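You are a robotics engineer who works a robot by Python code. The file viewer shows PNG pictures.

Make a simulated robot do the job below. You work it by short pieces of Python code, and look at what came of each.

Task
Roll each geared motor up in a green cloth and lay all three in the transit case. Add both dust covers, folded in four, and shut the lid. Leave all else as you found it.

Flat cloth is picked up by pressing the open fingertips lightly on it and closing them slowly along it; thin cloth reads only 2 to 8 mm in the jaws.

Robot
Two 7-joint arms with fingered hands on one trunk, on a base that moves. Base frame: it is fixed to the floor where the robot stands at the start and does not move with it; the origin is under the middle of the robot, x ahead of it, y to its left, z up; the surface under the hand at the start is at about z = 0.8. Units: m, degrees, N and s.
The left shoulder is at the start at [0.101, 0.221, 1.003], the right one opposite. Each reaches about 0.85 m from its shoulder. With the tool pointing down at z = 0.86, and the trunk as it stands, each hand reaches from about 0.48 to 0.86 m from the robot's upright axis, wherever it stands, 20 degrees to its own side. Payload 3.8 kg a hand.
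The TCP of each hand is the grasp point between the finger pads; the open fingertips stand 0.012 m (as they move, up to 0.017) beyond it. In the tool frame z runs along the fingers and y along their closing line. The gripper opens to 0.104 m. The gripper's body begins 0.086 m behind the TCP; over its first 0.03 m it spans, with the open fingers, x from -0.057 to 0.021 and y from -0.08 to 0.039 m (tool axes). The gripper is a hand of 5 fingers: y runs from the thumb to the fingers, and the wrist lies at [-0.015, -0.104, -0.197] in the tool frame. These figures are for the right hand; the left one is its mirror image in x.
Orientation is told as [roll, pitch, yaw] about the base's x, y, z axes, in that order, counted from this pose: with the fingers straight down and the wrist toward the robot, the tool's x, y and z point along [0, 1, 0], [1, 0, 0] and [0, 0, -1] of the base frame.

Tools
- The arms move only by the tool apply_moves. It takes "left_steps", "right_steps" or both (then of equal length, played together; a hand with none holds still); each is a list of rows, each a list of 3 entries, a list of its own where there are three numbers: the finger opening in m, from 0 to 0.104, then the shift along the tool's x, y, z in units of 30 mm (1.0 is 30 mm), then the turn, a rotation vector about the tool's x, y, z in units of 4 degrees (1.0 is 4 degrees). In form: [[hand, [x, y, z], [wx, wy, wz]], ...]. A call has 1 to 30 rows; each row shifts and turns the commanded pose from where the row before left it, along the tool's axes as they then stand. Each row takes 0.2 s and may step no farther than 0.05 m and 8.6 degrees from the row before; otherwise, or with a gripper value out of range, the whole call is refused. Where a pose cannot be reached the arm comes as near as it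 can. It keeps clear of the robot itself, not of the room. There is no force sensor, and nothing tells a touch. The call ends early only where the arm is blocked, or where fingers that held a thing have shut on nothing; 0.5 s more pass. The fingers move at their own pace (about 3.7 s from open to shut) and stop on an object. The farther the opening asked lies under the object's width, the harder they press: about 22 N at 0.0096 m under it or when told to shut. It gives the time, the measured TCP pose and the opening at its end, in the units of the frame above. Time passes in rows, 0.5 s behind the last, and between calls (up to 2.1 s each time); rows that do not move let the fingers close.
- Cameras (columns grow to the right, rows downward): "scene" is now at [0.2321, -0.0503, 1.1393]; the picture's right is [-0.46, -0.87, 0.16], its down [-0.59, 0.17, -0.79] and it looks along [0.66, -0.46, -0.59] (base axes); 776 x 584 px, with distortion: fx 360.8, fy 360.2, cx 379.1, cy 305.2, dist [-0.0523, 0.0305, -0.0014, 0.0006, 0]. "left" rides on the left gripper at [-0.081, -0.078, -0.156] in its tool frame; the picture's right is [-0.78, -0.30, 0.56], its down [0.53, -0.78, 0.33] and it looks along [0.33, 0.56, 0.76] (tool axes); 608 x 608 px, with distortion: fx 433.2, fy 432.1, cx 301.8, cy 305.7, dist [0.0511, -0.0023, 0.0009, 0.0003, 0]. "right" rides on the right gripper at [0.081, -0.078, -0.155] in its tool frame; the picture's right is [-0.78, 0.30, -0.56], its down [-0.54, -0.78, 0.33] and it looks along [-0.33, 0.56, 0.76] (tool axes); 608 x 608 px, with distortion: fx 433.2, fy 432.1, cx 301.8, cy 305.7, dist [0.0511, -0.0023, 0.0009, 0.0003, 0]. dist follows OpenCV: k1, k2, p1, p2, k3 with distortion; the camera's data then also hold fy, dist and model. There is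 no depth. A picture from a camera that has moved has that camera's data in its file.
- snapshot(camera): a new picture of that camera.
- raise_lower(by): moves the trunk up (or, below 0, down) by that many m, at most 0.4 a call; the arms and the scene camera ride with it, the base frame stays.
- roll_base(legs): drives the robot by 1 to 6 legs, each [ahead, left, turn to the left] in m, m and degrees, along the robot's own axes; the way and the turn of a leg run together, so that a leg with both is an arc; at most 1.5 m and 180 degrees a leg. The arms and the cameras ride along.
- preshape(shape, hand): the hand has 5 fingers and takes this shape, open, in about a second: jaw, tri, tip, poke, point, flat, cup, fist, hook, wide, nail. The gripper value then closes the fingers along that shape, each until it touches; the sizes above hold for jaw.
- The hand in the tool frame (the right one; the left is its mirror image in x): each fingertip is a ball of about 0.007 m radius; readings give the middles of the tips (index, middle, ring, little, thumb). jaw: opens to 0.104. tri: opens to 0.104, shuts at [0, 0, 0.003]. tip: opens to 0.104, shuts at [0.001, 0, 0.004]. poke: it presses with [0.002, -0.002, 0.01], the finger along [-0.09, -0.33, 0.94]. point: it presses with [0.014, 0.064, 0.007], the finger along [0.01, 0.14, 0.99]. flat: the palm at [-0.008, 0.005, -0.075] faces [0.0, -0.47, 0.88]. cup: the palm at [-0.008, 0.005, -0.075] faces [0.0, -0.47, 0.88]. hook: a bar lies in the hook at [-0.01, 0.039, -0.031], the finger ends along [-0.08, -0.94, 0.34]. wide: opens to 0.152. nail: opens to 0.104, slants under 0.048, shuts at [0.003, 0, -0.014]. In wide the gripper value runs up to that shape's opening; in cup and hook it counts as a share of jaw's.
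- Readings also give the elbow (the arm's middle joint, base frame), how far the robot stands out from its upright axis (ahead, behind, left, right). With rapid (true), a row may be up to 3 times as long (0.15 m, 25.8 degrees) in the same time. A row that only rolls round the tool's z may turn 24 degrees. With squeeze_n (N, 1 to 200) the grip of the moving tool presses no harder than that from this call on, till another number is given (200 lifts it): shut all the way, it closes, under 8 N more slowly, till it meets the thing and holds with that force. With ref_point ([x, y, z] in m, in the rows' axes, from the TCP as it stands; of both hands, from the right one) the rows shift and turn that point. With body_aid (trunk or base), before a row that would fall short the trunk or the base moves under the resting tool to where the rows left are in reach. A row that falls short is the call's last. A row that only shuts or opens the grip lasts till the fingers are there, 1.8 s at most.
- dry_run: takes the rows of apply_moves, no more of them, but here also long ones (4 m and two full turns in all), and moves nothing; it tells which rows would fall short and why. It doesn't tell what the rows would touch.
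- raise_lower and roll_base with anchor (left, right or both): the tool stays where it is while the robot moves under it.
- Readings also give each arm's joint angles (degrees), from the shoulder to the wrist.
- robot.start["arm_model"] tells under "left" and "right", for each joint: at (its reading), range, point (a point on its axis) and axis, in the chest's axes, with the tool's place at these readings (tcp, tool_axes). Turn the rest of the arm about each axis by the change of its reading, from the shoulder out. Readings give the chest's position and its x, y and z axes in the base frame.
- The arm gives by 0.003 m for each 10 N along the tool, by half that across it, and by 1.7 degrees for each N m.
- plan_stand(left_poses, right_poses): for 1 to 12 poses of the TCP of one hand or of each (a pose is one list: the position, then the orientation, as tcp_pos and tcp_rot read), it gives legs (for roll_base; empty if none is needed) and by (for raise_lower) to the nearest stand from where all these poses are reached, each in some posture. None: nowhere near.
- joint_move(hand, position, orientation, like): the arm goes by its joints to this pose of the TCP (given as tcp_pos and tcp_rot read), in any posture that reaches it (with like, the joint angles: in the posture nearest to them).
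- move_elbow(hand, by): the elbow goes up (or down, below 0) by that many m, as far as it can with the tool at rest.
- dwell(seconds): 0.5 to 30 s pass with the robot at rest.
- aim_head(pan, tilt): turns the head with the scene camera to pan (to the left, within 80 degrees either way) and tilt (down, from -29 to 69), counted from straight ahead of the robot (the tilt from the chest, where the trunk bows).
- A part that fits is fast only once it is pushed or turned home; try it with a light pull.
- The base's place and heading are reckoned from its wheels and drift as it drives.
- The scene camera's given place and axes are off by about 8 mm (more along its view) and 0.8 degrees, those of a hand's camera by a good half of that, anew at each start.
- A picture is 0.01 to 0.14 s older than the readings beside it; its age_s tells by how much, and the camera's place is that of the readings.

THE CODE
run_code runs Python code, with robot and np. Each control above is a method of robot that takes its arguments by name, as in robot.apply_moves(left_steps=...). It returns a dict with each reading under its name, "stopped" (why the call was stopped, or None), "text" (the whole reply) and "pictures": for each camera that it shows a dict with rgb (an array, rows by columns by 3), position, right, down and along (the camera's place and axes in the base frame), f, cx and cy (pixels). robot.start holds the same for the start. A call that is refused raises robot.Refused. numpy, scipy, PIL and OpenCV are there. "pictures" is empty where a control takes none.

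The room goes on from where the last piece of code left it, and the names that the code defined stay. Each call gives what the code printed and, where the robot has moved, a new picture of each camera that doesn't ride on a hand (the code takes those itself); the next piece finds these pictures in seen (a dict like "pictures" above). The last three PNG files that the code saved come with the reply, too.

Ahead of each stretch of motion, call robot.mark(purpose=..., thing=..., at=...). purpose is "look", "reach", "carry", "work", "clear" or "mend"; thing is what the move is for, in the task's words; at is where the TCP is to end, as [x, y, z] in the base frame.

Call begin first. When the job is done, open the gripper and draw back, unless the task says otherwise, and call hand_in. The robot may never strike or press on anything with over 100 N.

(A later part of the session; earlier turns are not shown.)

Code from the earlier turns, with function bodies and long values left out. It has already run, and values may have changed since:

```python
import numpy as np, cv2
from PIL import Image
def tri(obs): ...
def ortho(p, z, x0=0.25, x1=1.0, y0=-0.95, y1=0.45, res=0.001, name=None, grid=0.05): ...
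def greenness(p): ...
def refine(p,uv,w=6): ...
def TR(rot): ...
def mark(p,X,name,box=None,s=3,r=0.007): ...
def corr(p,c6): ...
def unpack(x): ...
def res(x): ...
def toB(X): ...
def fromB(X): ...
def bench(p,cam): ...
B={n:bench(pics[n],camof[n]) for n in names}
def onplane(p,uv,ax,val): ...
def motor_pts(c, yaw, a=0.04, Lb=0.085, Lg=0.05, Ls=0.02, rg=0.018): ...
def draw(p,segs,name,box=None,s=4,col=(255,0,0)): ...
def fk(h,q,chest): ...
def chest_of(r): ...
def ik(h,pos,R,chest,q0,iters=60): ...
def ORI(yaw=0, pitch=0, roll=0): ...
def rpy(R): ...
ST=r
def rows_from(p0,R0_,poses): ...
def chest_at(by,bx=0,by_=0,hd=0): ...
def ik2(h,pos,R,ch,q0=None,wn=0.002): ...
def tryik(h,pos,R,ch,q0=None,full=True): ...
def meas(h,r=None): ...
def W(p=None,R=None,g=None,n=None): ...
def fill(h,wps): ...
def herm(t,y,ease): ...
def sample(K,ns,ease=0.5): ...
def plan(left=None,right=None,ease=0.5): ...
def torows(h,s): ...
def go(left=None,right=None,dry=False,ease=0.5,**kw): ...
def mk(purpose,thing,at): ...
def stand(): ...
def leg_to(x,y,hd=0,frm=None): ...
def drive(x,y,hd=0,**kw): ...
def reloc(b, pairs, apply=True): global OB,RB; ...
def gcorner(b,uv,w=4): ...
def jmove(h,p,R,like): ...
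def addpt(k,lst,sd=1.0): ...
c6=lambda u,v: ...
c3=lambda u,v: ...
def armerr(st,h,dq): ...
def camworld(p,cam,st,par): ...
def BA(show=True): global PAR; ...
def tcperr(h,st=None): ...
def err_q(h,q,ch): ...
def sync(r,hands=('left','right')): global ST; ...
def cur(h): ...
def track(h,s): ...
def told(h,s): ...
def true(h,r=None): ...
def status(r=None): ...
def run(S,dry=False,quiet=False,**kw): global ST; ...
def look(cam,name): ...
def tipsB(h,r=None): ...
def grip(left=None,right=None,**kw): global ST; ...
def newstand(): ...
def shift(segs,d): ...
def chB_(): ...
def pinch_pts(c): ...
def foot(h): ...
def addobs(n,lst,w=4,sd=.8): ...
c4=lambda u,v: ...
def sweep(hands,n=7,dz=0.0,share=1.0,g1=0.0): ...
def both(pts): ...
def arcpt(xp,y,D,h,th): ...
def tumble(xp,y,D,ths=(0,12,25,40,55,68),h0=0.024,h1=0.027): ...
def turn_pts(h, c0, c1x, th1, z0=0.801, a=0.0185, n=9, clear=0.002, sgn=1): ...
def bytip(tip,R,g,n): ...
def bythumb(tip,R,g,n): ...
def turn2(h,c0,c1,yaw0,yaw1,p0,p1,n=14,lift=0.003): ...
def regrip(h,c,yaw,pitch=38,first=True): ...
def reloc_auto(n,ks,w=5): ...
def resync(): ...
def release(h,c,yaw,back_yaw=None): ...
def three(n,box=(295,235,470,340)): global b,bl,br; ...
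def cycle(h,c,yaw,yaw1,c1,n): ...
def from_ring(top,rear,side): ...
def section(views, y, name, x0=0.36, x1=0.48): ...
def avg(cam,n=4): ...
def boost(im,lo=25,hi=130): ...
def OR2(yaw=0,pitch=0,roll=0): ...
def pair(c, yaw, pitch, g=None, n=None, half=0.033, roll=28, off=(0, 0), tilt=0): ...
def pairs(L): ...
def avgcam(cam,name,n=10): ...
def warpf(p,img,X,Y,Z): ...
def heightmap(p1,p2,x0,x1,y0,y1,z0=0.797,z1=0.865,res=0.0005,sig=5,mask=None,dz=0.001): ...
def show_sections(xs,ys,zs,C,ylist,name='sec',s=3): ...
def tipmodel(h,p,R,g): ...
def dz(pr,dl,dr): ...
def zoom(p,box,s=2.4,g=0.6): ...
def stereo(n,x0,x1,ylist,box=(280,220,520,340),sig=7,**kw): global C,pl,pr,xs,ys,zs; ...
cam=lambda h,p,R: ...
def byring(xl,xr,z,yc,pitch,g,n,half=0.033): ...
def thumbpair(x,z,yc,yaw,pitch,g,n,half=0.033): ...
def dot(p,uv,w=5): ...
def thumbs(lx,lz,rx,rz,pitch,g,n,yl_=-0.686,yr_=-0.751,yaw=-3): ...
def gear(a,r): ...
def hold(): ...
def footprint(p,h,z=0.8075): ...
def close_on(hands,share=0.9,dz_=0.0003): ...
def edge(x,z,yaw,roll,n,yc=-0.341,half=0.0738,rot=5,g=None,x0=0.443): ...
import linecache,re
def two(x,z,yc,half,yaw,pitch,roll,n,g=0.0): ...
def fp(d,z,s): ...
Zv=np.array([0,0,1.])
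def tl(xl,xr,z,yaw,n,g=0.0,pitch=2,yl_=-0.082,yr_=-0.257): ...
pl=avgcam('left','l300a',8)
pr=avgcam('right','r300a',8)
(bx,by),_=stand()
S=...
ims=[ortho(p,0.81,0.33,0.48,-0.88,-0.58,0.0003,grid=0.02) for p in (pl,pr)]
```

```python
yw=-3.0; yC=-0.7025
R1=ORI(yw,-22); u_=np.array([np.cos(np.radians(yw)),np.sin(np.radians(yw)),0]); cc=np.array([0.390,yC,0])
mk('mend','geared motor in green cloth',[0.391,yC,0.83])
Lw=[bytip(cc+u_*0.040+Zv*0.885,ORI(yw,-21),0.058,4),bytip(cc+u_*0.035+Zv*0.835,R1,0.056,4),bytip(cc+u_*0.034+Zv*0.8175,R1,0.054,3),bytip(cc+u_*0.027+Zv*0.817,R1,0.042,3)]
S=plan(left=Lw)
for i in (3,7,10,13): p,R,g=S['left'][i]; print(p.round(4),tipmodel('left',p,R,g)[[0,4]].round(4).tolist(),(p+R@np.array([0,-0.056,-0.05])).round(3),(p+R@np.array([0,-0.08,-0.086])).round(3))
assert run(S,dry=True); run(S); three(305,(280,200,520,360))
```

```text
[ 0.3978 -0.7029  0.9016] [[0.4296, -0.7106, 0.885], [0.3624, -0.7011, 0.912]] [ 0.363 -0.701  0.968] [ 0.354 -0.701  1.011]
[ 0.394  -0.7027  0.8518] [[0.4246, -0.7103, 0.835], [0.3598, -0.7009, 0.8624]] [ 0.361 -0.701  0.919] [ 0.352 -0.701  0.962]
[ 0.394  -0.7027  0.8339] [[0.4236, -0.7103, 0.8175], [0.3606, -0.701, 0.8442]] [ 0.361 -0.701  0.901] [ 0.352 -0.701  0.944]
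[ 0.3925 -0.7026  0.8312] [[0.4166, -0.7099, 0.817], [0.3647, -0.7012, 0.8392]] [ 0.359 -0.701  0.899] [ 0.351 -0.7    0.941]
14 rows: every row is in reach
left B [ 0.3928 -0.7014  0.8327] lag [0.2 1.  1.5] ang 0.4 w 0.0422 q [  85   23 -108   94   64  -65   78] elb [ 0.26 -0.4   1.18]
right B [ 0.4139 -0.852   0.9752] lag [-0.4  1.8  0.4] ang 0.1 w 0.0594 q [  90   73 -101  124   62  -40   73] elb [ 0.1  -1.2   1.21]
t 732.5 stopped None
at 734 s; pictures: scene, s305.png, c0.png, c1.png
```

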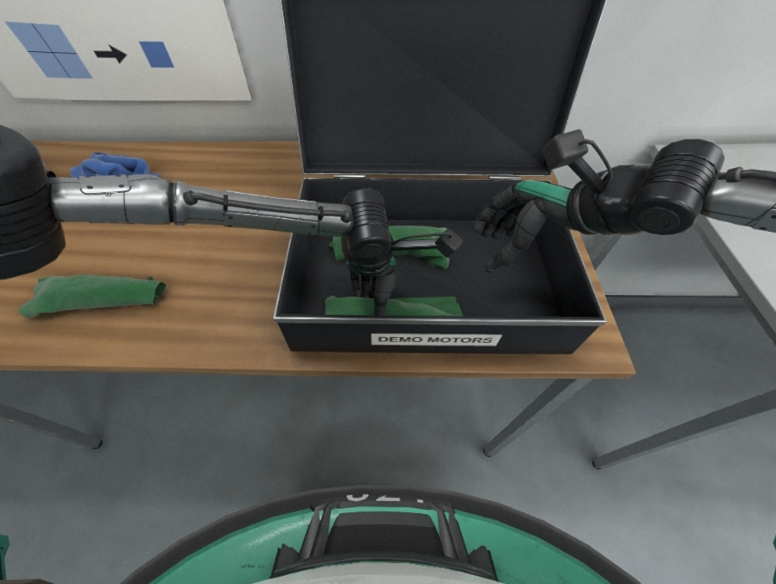

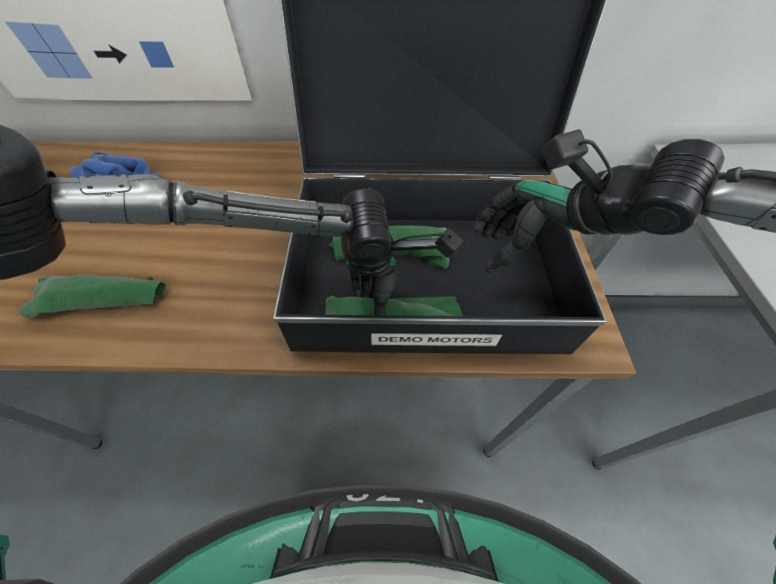

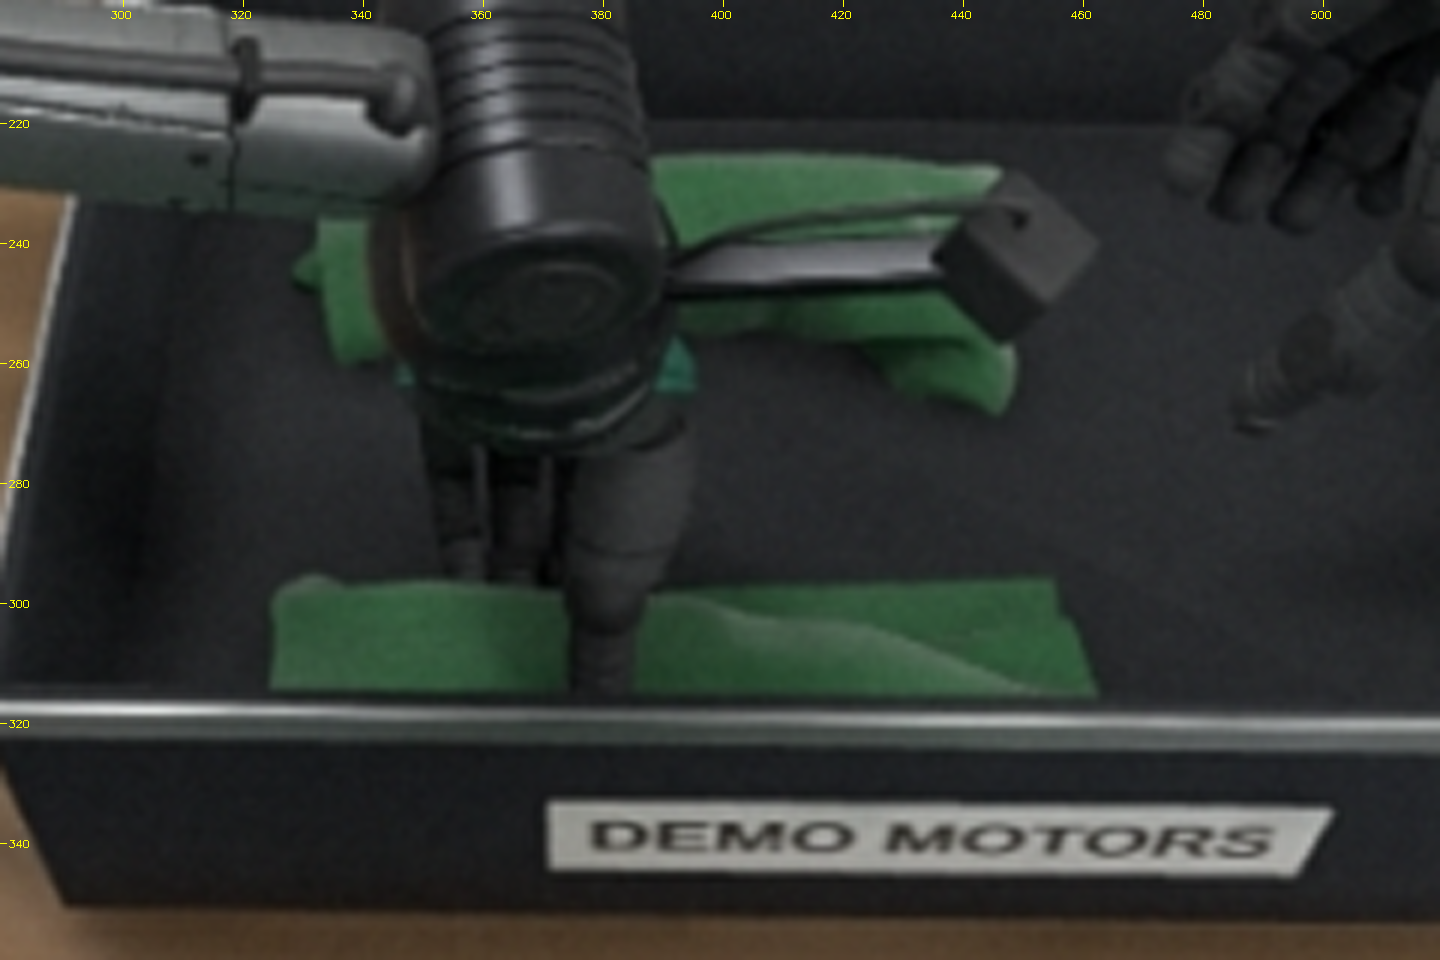

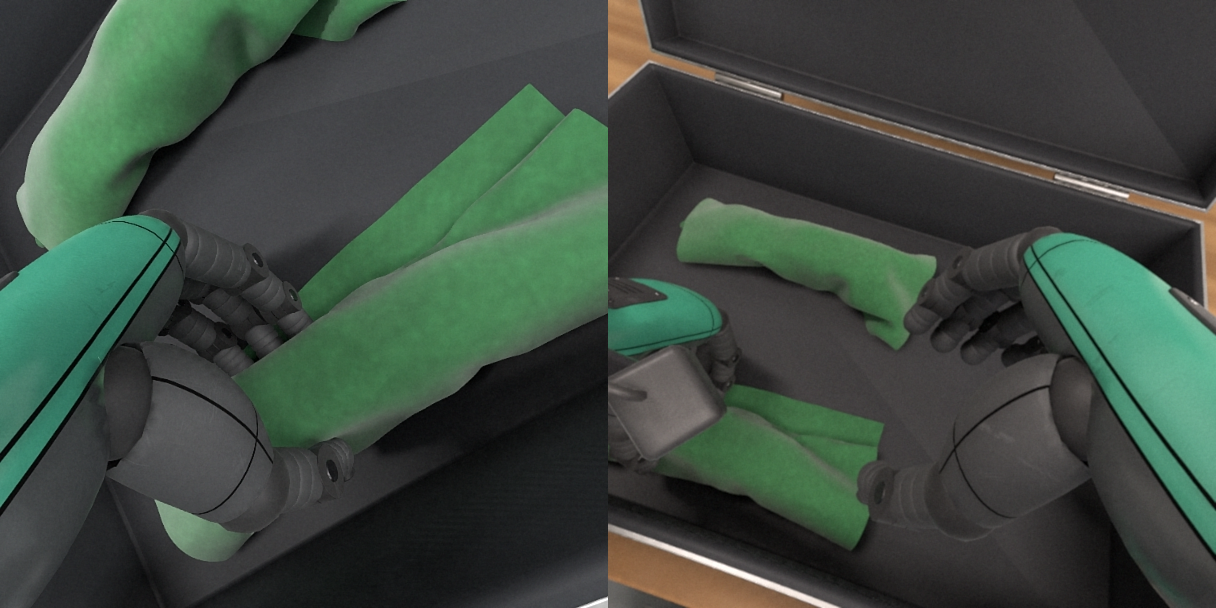

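```python
go(left=[bytip(cc+u_*0.026+Zv*0.8185,ORI(yw,-15),0.035,3)],quiet=True); grip(left=0.02); t=tipsB('left'); print(t.round(4))
assert 0.024<ST['left_width']<0.046
c0=np.array([(t[4,0]+t[:2,0].mean())/2,yC,0.828]); c1=np.array([0.385,yC,0.8378]); print(c0)
mk('mend','geared motor in green cloth',c1+[0.008,0,0.003])
S=plan(left=turn2('left',c0,c1,yw,-1,-15,-61,n=8),ease=1); assert run(S,dry=True); run(S); print(tipsB('left').round(4)); three(306,(280,200,520,360))
```

```text
left B [ 0.3926 -0.7018  0.8315] lag [-0.9  0.5  2.9] ang 0.4 w 0.0373 q [  86   24 -111   99   55  -64   86] elb [ 0.26 -0.39  1.18]
right B [ 0.4135 -0.852   0.9754] lag [-0.8  1.7  0.6] ang 0.1 w 0.0594 q [  90   73 -101  124   62  -40   73] elb [ 0.1  -1.2   1.22]
t 736.6 stopped None
[[ 0.4164 -0.7093  0.8205]
 [ 0.4168 -0.6921  0.8225]
 [ 0.4172 -0.6752  0.8236]
 [ 0.4199 -0.6612  0.8362]
 [ 0.3653 -0.7007  0.8354]]
[ 0.3909444 -0.7025     0.828    ]
8 rows: every row is in reach
left B [ 0.3978 -0.7015  0.8431] lag [10.5  0.8  6.7] ang 2.4 w 0.034 q [ 77   4 -98  46  99 -88  41] elb [ 0.27 -0.49  1.14]
right B [ 0.4149 -0.8518  0.9747] lag [ 0.6  1.9 -0.1] ang 0.1 w 0.0594 q [  90   73 -101  124   62  -40   73] elb [ 0.1  -1.2   1.22]
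t 739.0 stopped None
[[ 0.4085 -0.7061  0.818 ]
 [ 0.408  -0.6899  0.8215]
 [ 0.4097 -0.6739  0.827 ]
 [ 0.4196 -0.6599  0.831 ]
 [ 0.3821 -0.706   0.8643]]
at 740 s; pictures: scene, s306.png, c0.png, c1.png
```

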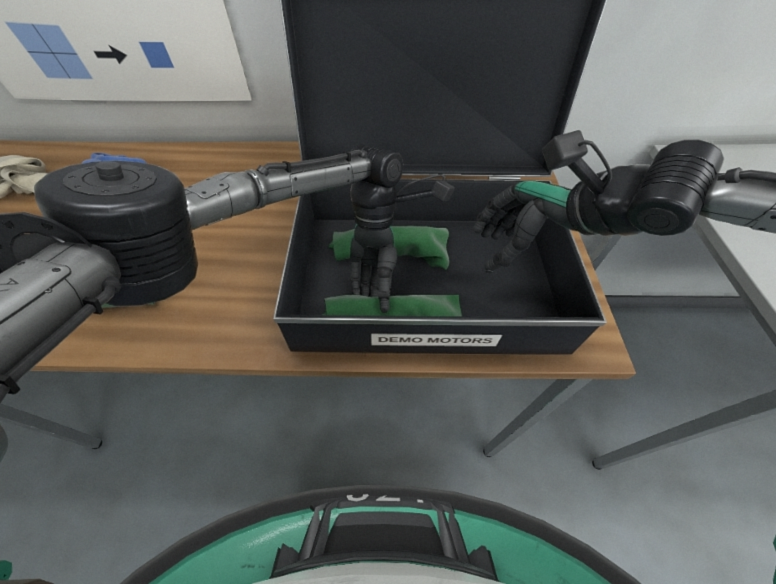

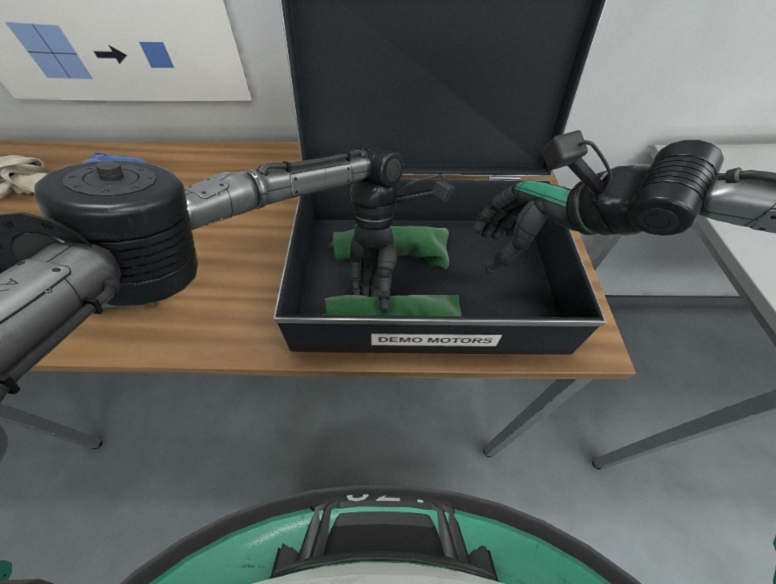

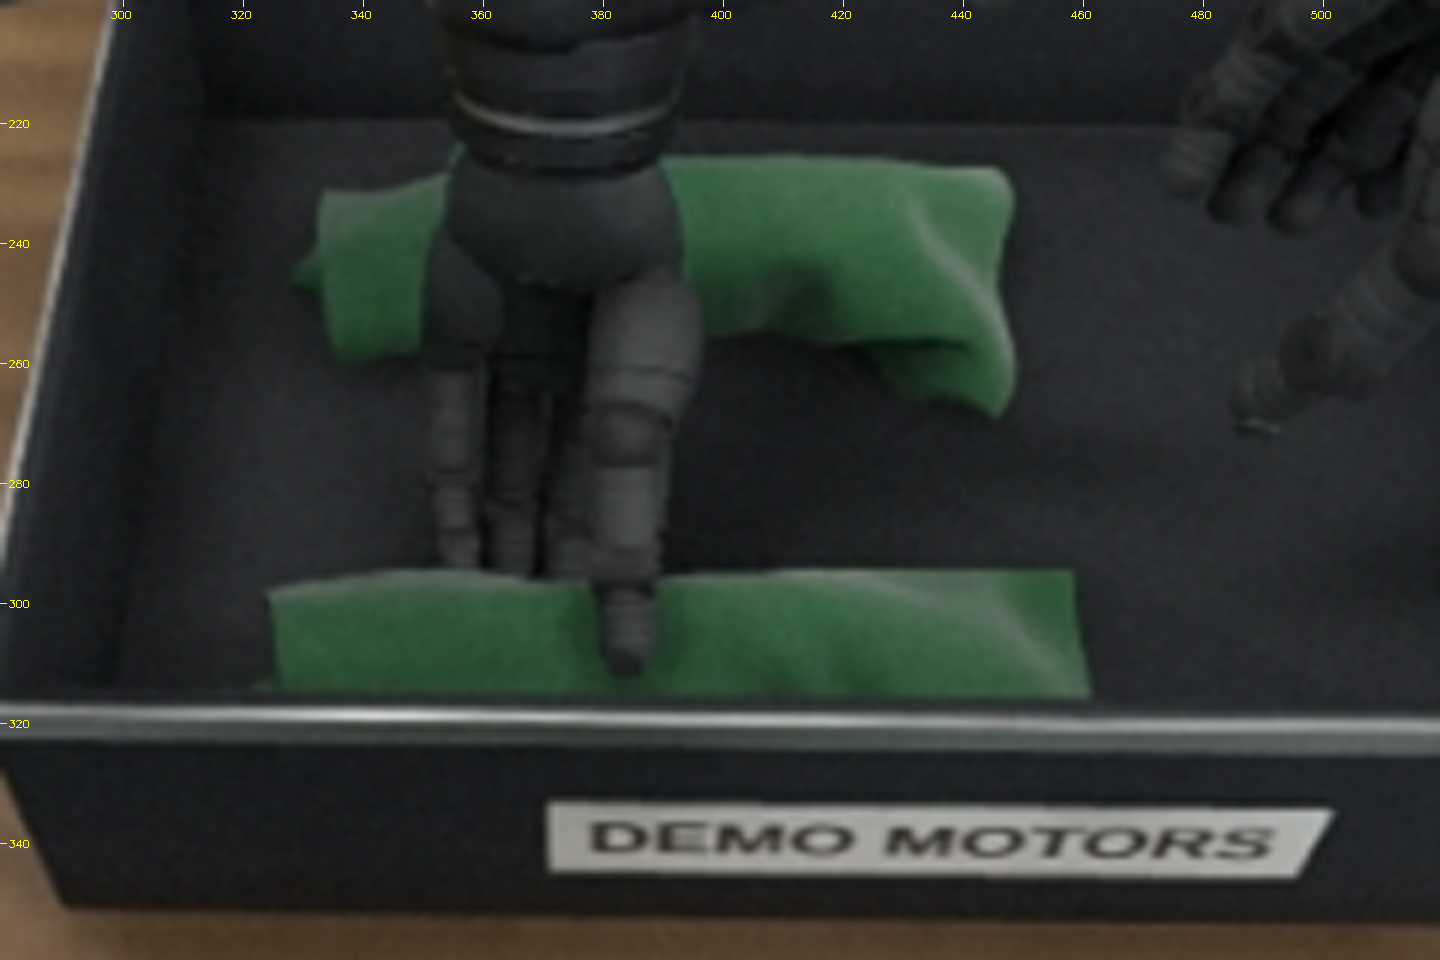

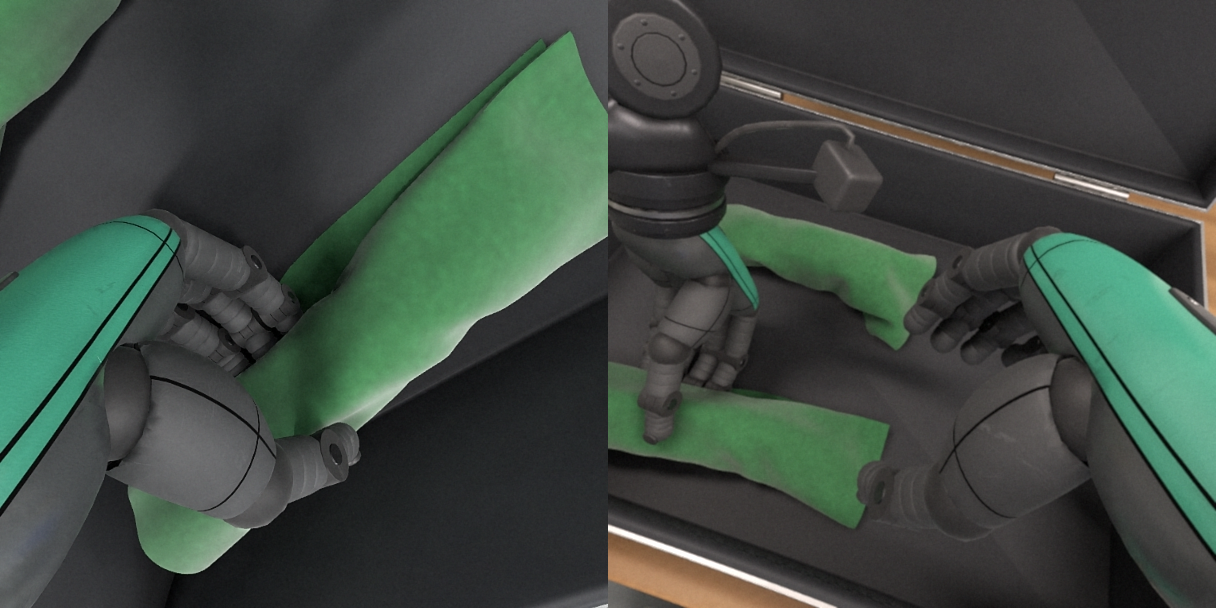

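```python
yy=-0.7045
Lw=[bythumb([0.385,yy,0.865],ORI(-1,-57),0.040,2),bythumb([0.392,yy,0.862],ORI(-1,-43),0.046,3),bythumb([0.401,yy,0.8585],ORI(-1,-31),0.056,3),bythumb([0.403,yy,0.878],ORI(-1,-20),0.06,3),W([0.43,-0.70,0.925],ORI(-3,-12,-4),0.06,3),W([0.42,-0.695,0.958],ORI(-5,-8,-8),0.062,3)]
S=plan(left=Lw); print(np.round([tipmodel('left',*s)[:,2].min() for s in S['left']],4))
assert run(S,dry=True); run(S)
stereo(307,0.335,0.47,[-0.65,-0.68,-0.71,-0.74,-0.77,-0.80],box=(280,200,520,360),z1=0.875)
```

```text
[0.8196 0.8187 0.8189 0.8193 0.82   0.8202 0.8205 0.8213 0.8268 0.838
 0.8516 0.8697 0.8929 0.9127 0.9267 0.9388 0.9473]
17 rows: every row is in reach
left B [ 0.4193 -0.6938  0.9586] lag [-0.9  0.8  0.7] ang 0.2 w 0.0607 q [  98   35 -104  111   61  -63   82] elb [ 0.24 -0.34  1.24]
right B [ 0.4143 -0.852   0.9753] lag [-0.1  1.7  0.5] ang 0.1 w 0.0594 q [  90   73 -101  124   62  -40   73] elb [ 0.1  -1.2   1.22]
t 743.9 stopped None
at 744 s; pictures: scene, c0.png, c1.png, sec.png
```

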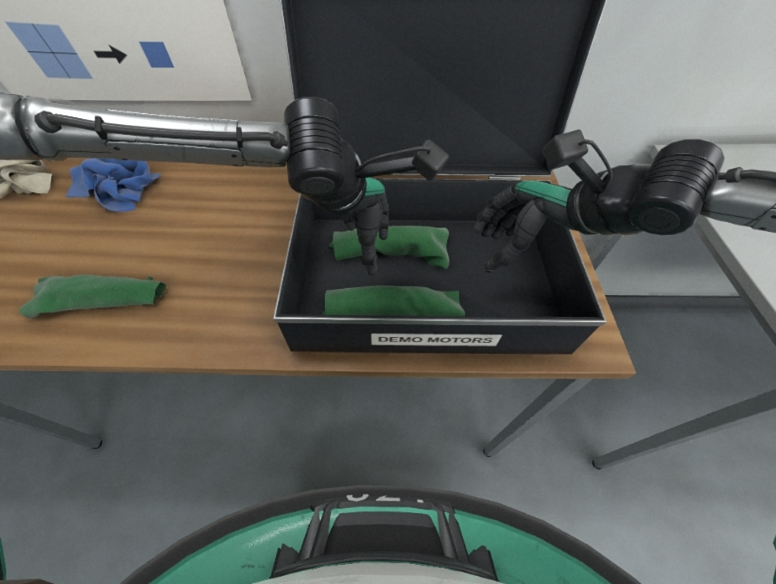

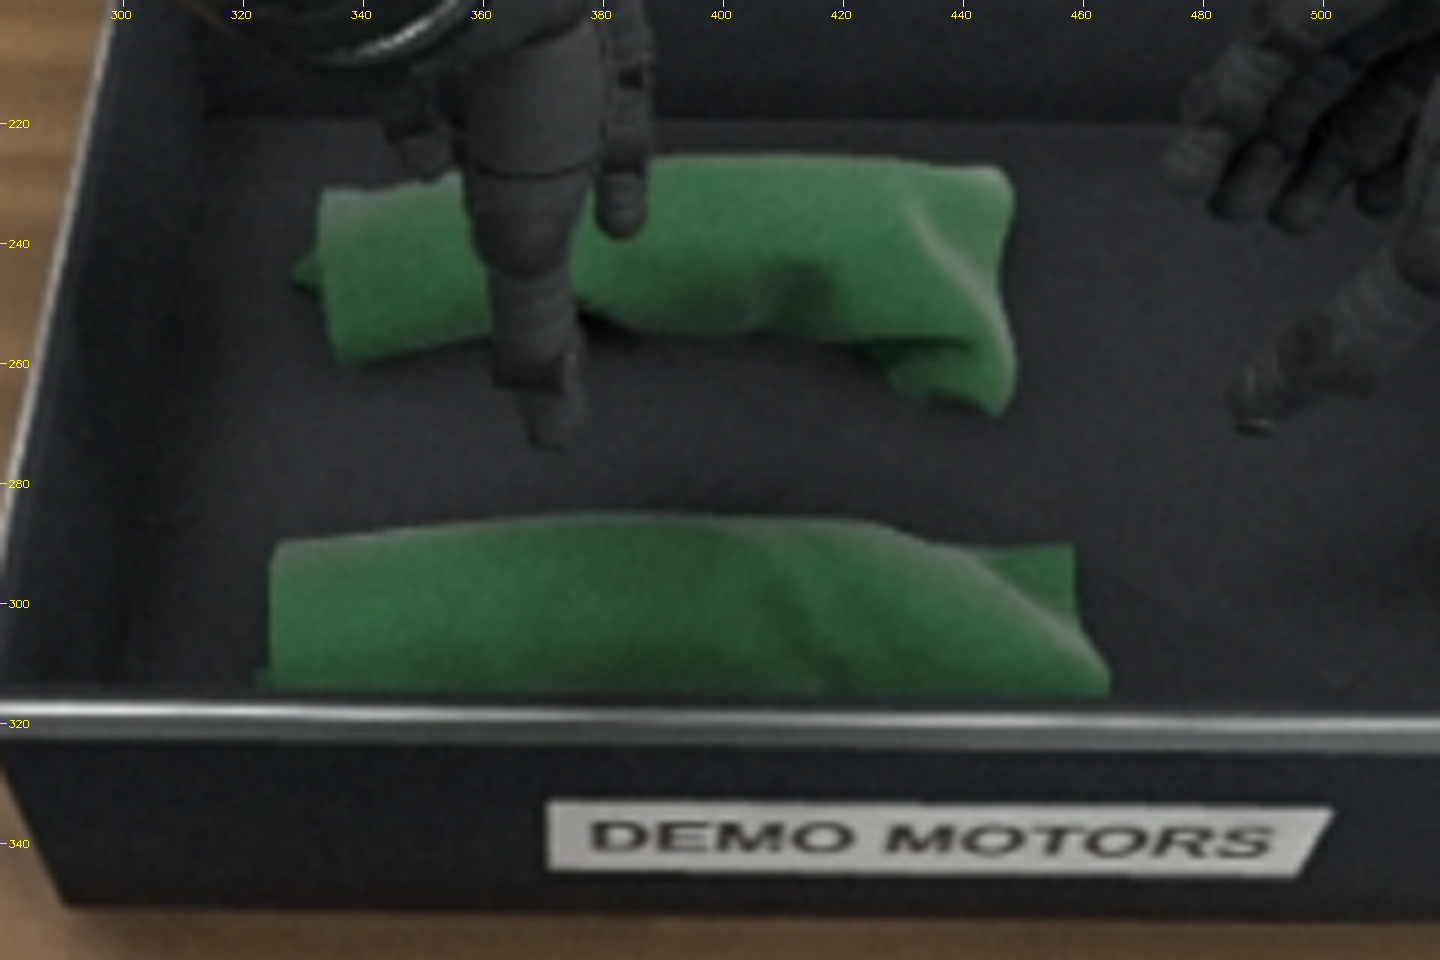

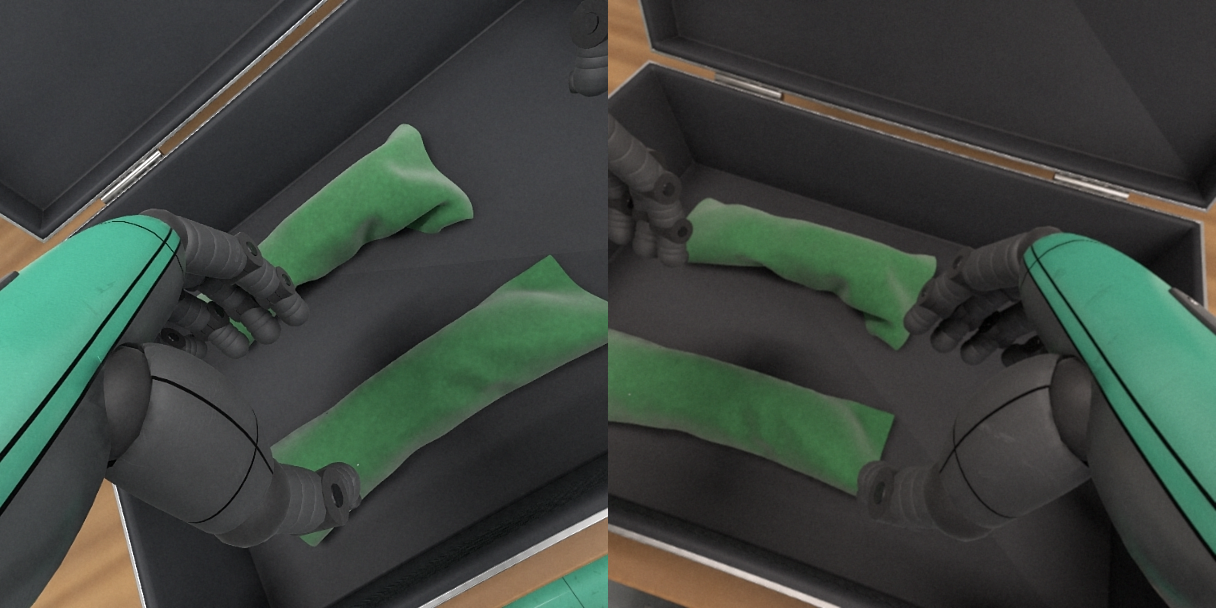

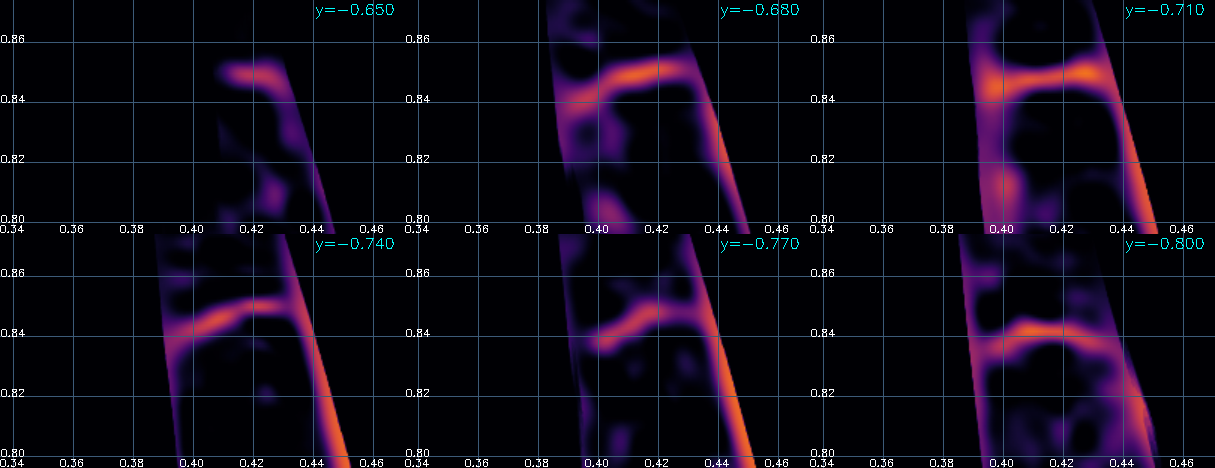

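```python
mk('reach','geared motor in green cloth',[0.4415,-0.13,0.885])
r=drive(-0.04,-0.29,0)
b=look('scene','s308'); reloc_auto('s308',['Knl','Knr','pbl','pbr','tfl'],w=6); print(stand())
cH=np.array([0.4415,-0.162,0.885])
pl_,pr_=cur('left')[0],cur('right')[0]; print(pl_,pr_)
A0=pair([0.432,-0.225,0.94],1,6,0.066,5,half=0.048); A0=(W(A0[0]['p'],OR2(-1,4,-22),0.066,5),A0[1]); A1=pair(cH,2,12.5,0.068,6)
S=plan(**pairs([A0,A1]))
print('cam gap',np.round([np.linalg.norm(cam('left',*a[:2])-cam('right',*c_[:2])) for a,c_ in zip(S['left'],S['right'])],3))
assert run(S,dry=True); run(S)
stereo(309,0.37,0.50,[-0.11,-0.13,-0.15,-0.17,-0.19,-0.21],box=(200,220,440,340))
```

```text
stand (array([-0.04115271, -0.29664446]), np.float64(0.36449020553706113)) None 747.1
['Knl', 'pbl', 'pbr']
reloc mm [-1.4  6.9] deg 0.0 res [ 0.1  0.2 -0.1 -0.2  0.  -0.5]
(array([-0.04253013, -0.28973899]), np.float64(0.3649261983918315))
[ 0.41766002 -0.27840018  0.95828329] [ 0.41236159 -0.43734148  0.97535237]
cam gap [0.108 0.102 0.093 0.086 0.084 0.079 0.076 0.073 0.071 0.069 0.068]
11 rows: every row is in reach
left B [ 0.4409 -0.13    0.8853] lag [ 0.5 -1.   0.4] ang 0.4 w 0.0663 q [  71   69 -100  117    7  -27  107] elb [0.1  0.19 1.17]
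right B [ 0.4423 -0.1954  0.8851] lag [-0.4 -0.6  0.2] ang 0.2 w 0.066 q [ 69  27 -98 103   6 -51 113] elb [ 0.23 -0.62  1.11]
t 749.8 stopped None
at 750 s; pictures: scene, c0.png, c1.png, sec.png
```

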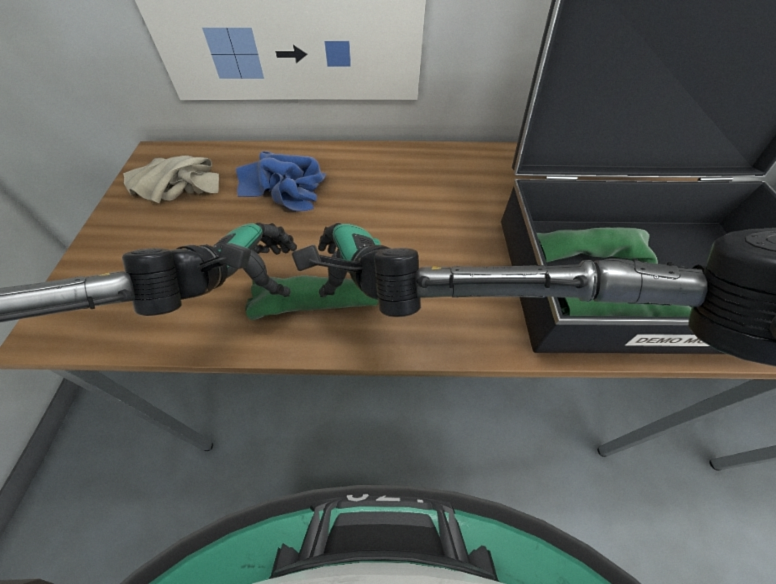

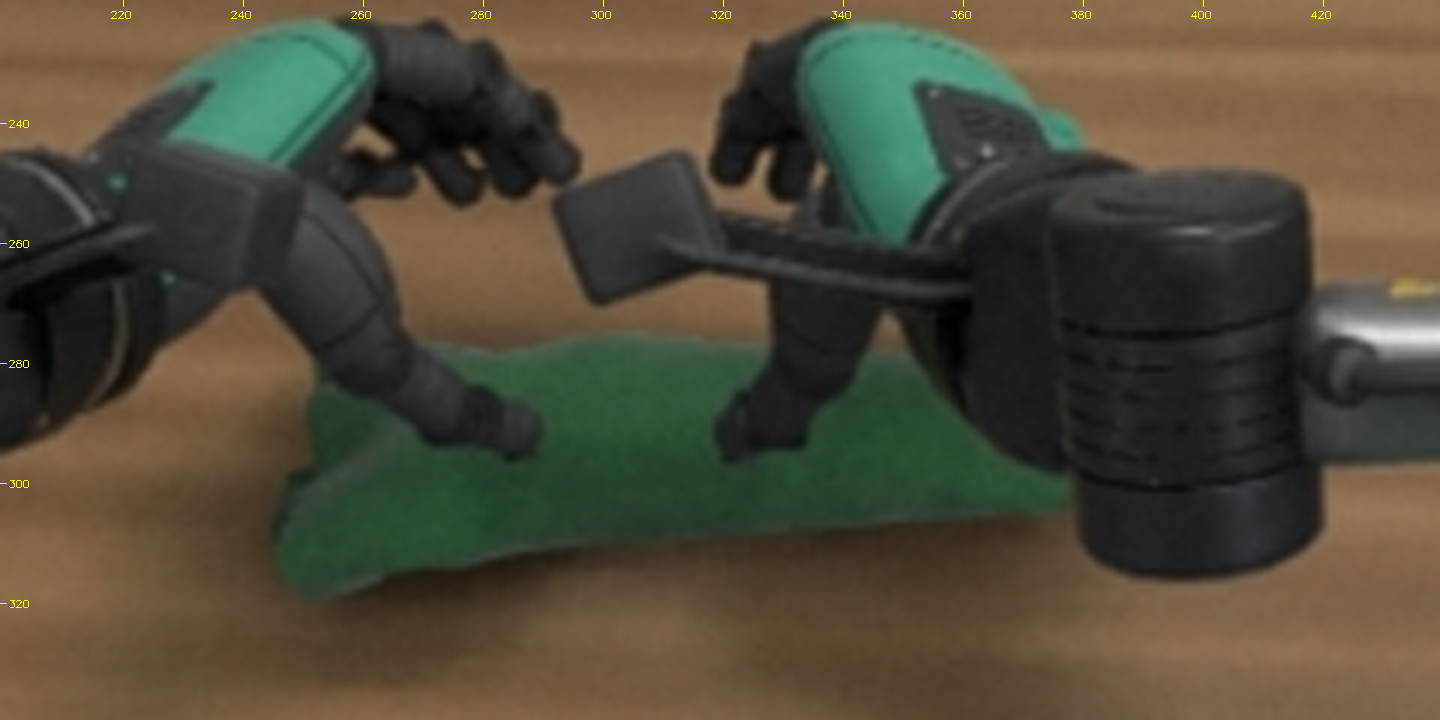

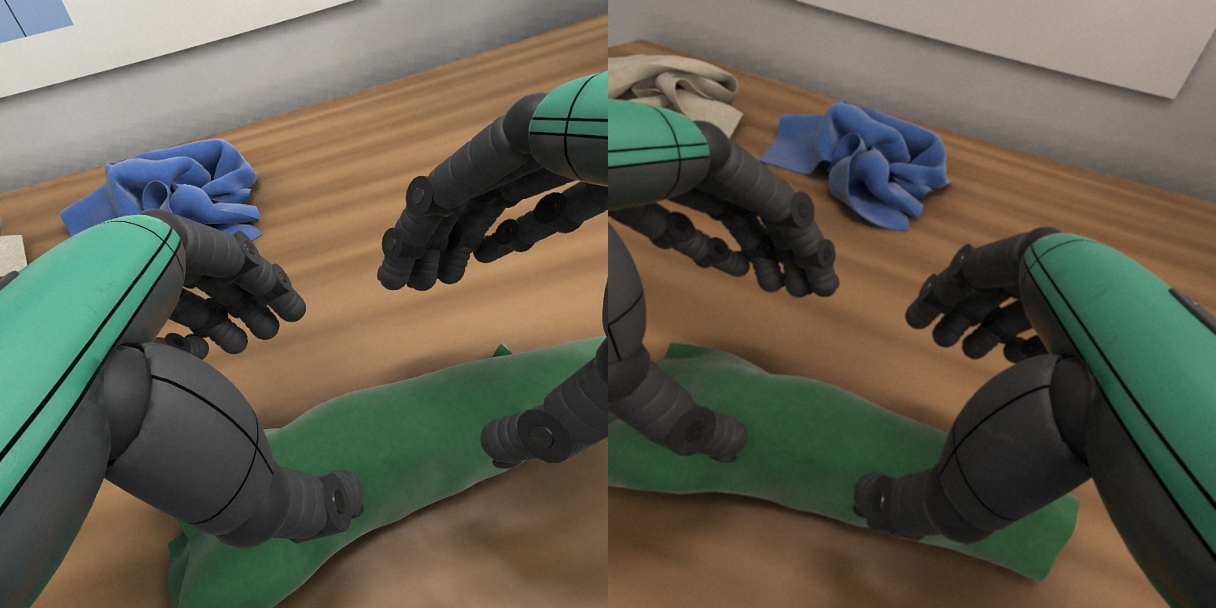

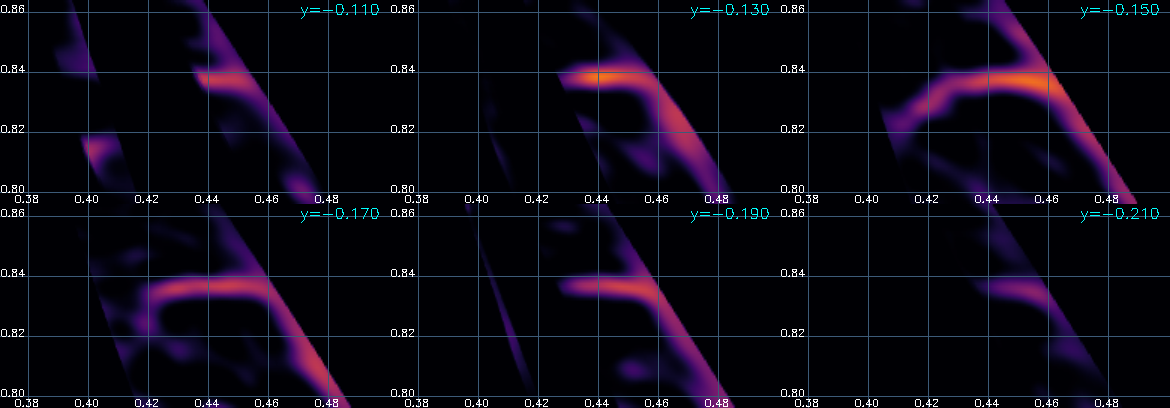

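```python
yc=-0.163; c_=np.array([0.4402,yc,0.8166])
mk('reach','geared motor in green cloth',c_+[0,0.033,0])
L=[thumbpair(0.4095,0.846,yc,2,12.5,0.062,4),thumbpair(0.4095,0.8115,yc,2,12.5,0.056,6),thumbpair(0.4125,0.8095,yc,2,12.5,0.044,3),pair(c_,2,12.5,0.036,3)]
S=plan(**pairs(L)); assert run(S,dry=True); run(S)
grip(left=0.018,right=0.015)
print(tipsB('left').round(4)); print(tipsB('right').round(4)); three(310,(200,220,440,360))
```

```text
16 rows: every row is in reach
left B [ 0.4394 -0.1303  0.8179] lag [ 0.3 -0.6  1.5] ang 0.3 w 0.0393 q [ 59  64 -96 107 -10 -24 119] elb [0.11 0.18 1.14]
right B [ 0.4417 -0.1964  0.8176] lag [ 0.7 -0.7  1.3] ang 0.4 w 0.035 q [  62   24 -100   94   -4  -46  118] elb [ 0.22 -0.61  1.08]
t 754.2 stopped None
left B [ 0.4386 -0.1303  0.8186] lag [-0.5 -0.6  2.2] ang 0.3 w 0.035 q [ 59  64 -96 108 -10 -24 119] elb [0.11 0.18 1.14]
right B [ 0.4409 -0.1967  0.8172] lag [-0.1 -1.   1. ] ang 0.4 w 0.0314 q [  62   24 -100   94   -4  -46  118] elb [ 0.22 -0.6   1.08]
t 755.3 stopped None
[[ 0.4653 -0.1366  0.8236]
 [ 0.4656 -0.1215  0.8157]
 [ 0.464  -0.1044  0.8122]
 [ 0.4613 -0.0861  0.8149]
 [ 0.4135 -0.1347  0.8113]]
[[ 0.4675 -0.1883  0.8219]
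 [ 0.4656 -0.2043  0.8133]
 [ 0.4649 -0.2203  0.8099]
 [ 0.4655 -0.2388  0.8133]
 [ 0.4204 -0.1972  0.8114]]
at 756 s; pictures: scene, s310.png, c0.png, c1.png
```

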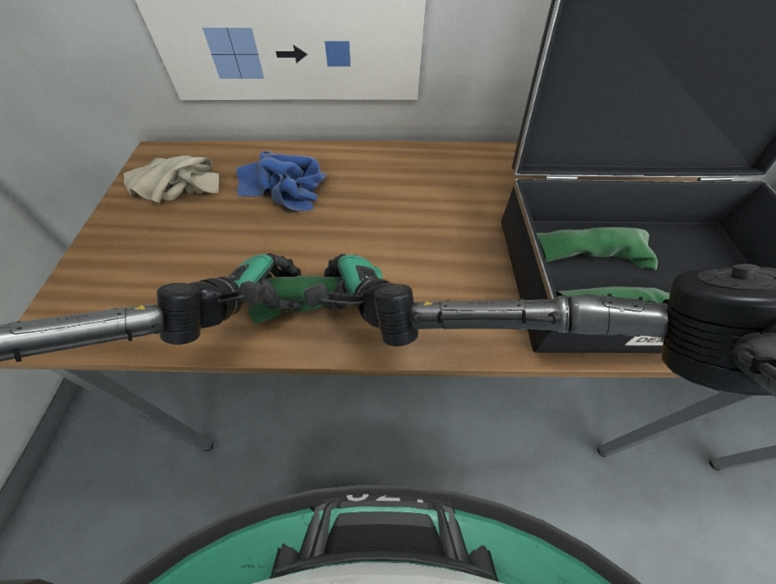

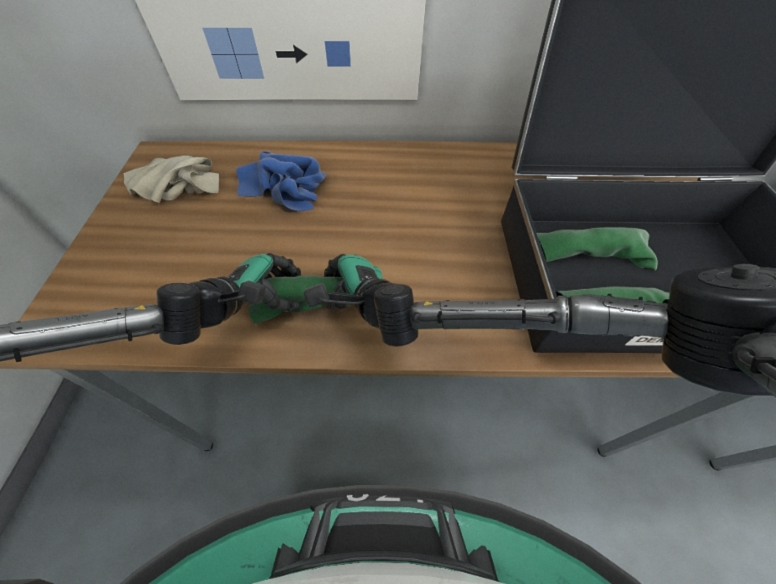

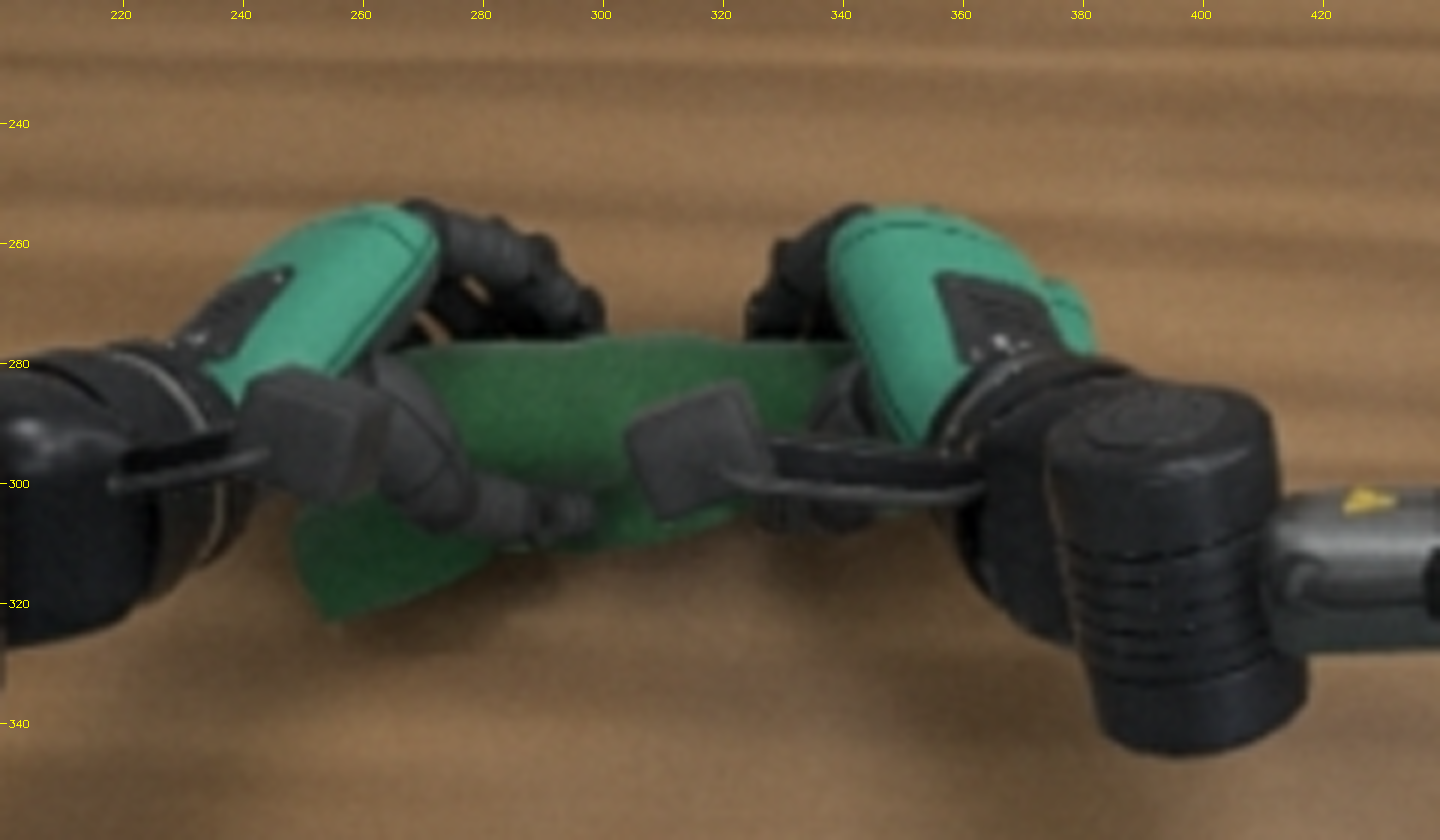

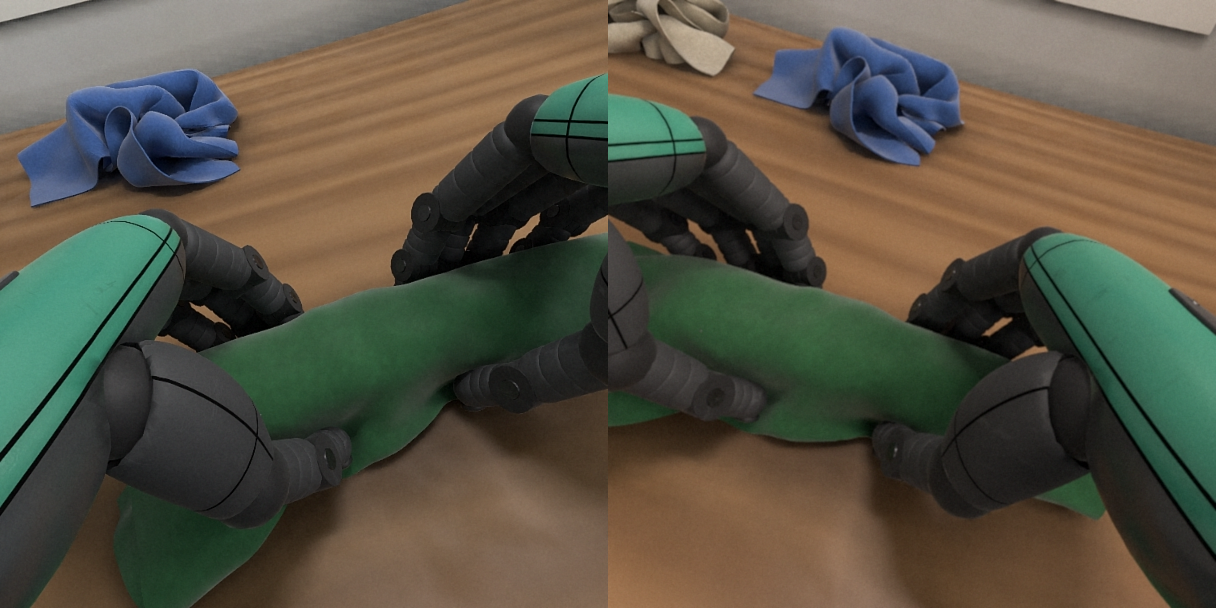

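```python
cH,HA=hold(); print(cH)
mk('carry','geared motor in green cloth',[0.487,-0.682,0.83])
run(plan(**pairs([HA(cH+[0,0,0.024],n=5)]),ease=1))
print(tipsB('left').round(4)); print(tipsB('right').round(4))
assert ST['left_width']>0.027 and ST['right_width']>0.0145
S=plan(**pairs([HA([0.455,-0.215,0.885],dyaw=-1,n=5),HA([0.48,-0.335,0.975],dyaw=-2,dpitch=-2,n=6),HA([0.50,-0.425,1.0],dyaw=-2,dpitch=-3,n=5)])); assert run(S,dry=True); run(S)
print(tipsB('left').round(4)); print(tipsB('right').round(4)); three(311,(380,120,620,280))
```

```text
[ 0.4402 -0.163   0.8166]
left B [ 0.4401 -0.1307  0.8398] lag [ 1.  -1.  -0.6] ang 0.4 w 0.0307 q [ 62  66 -97 111  -4 -25 115] elb [0.11 0.18 1.15]
right B [ 0.4414 -0.1969  0.8401] lag [ 0.3 -1.2 -0.2] ang 0.3 w 0.0261 q [ 64  26 -99  97   0 -48 115] elb [ 0.22 -0.61  1.08]
t 757.7 stopped None
[[ 0.4647 -0.137   0.8446]
 [ 0.4652 -0.1221  0.837 ]
 [ 0.4657 -0.1063  0.833 ]
 [ 0.4617 -0.0856  0.8352]
 [ 0.4144 -0.1338  0.832 ]]
[[ 0.4675 -0.1884  0.8446]
 [ 0.4639 -0.2041  0.8356]
 [ 0.4598 -0.2193  0.8311]
 [ 0.4624 -0.2393  0.8348]
 [ 0.4246 -0.1968  0.8354]]
16 rows: every row is in reach
left B [ 0.5005 -0.3937  0.9999] lag [ 0.4 -2.2  0.1] ang 0.2 w 0.0304 q [ 88  24 -96  99  34 -52 103] elb [0.26 0.02 1.2 ]
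right B [ 0.5006 -0.4596  0.9989] lag [ 0.5 -1.7 -0.8] ang 0.2 w 0.0257 q [  97   68 -108  112   55  -27   73] elb [ 0.12 -0.77  1.23]
t 762.0 stopped None
[[ 0.5252 -0.401   1.0026]
 [ 0.5258 -0.3861  0.9959]
 [ 0.5258 -0.369   0.9916]
 [ 0.5234 -0.3494  0.9939]
 [ 0.4749 -0.3962  0.993 ]]
[[ 0.527  -0.4519  1.002 ]
 [ 0.5225 -0.4675  0.9931]
 [ 0.5177 -0.4825  0.9887]
 [ 0.519  -0.502   0.9924]
 [ 0.4841 -0.4584  0.9941]]
at 762 s; pictures: scene, s311.png, c0.png, c1.png
```

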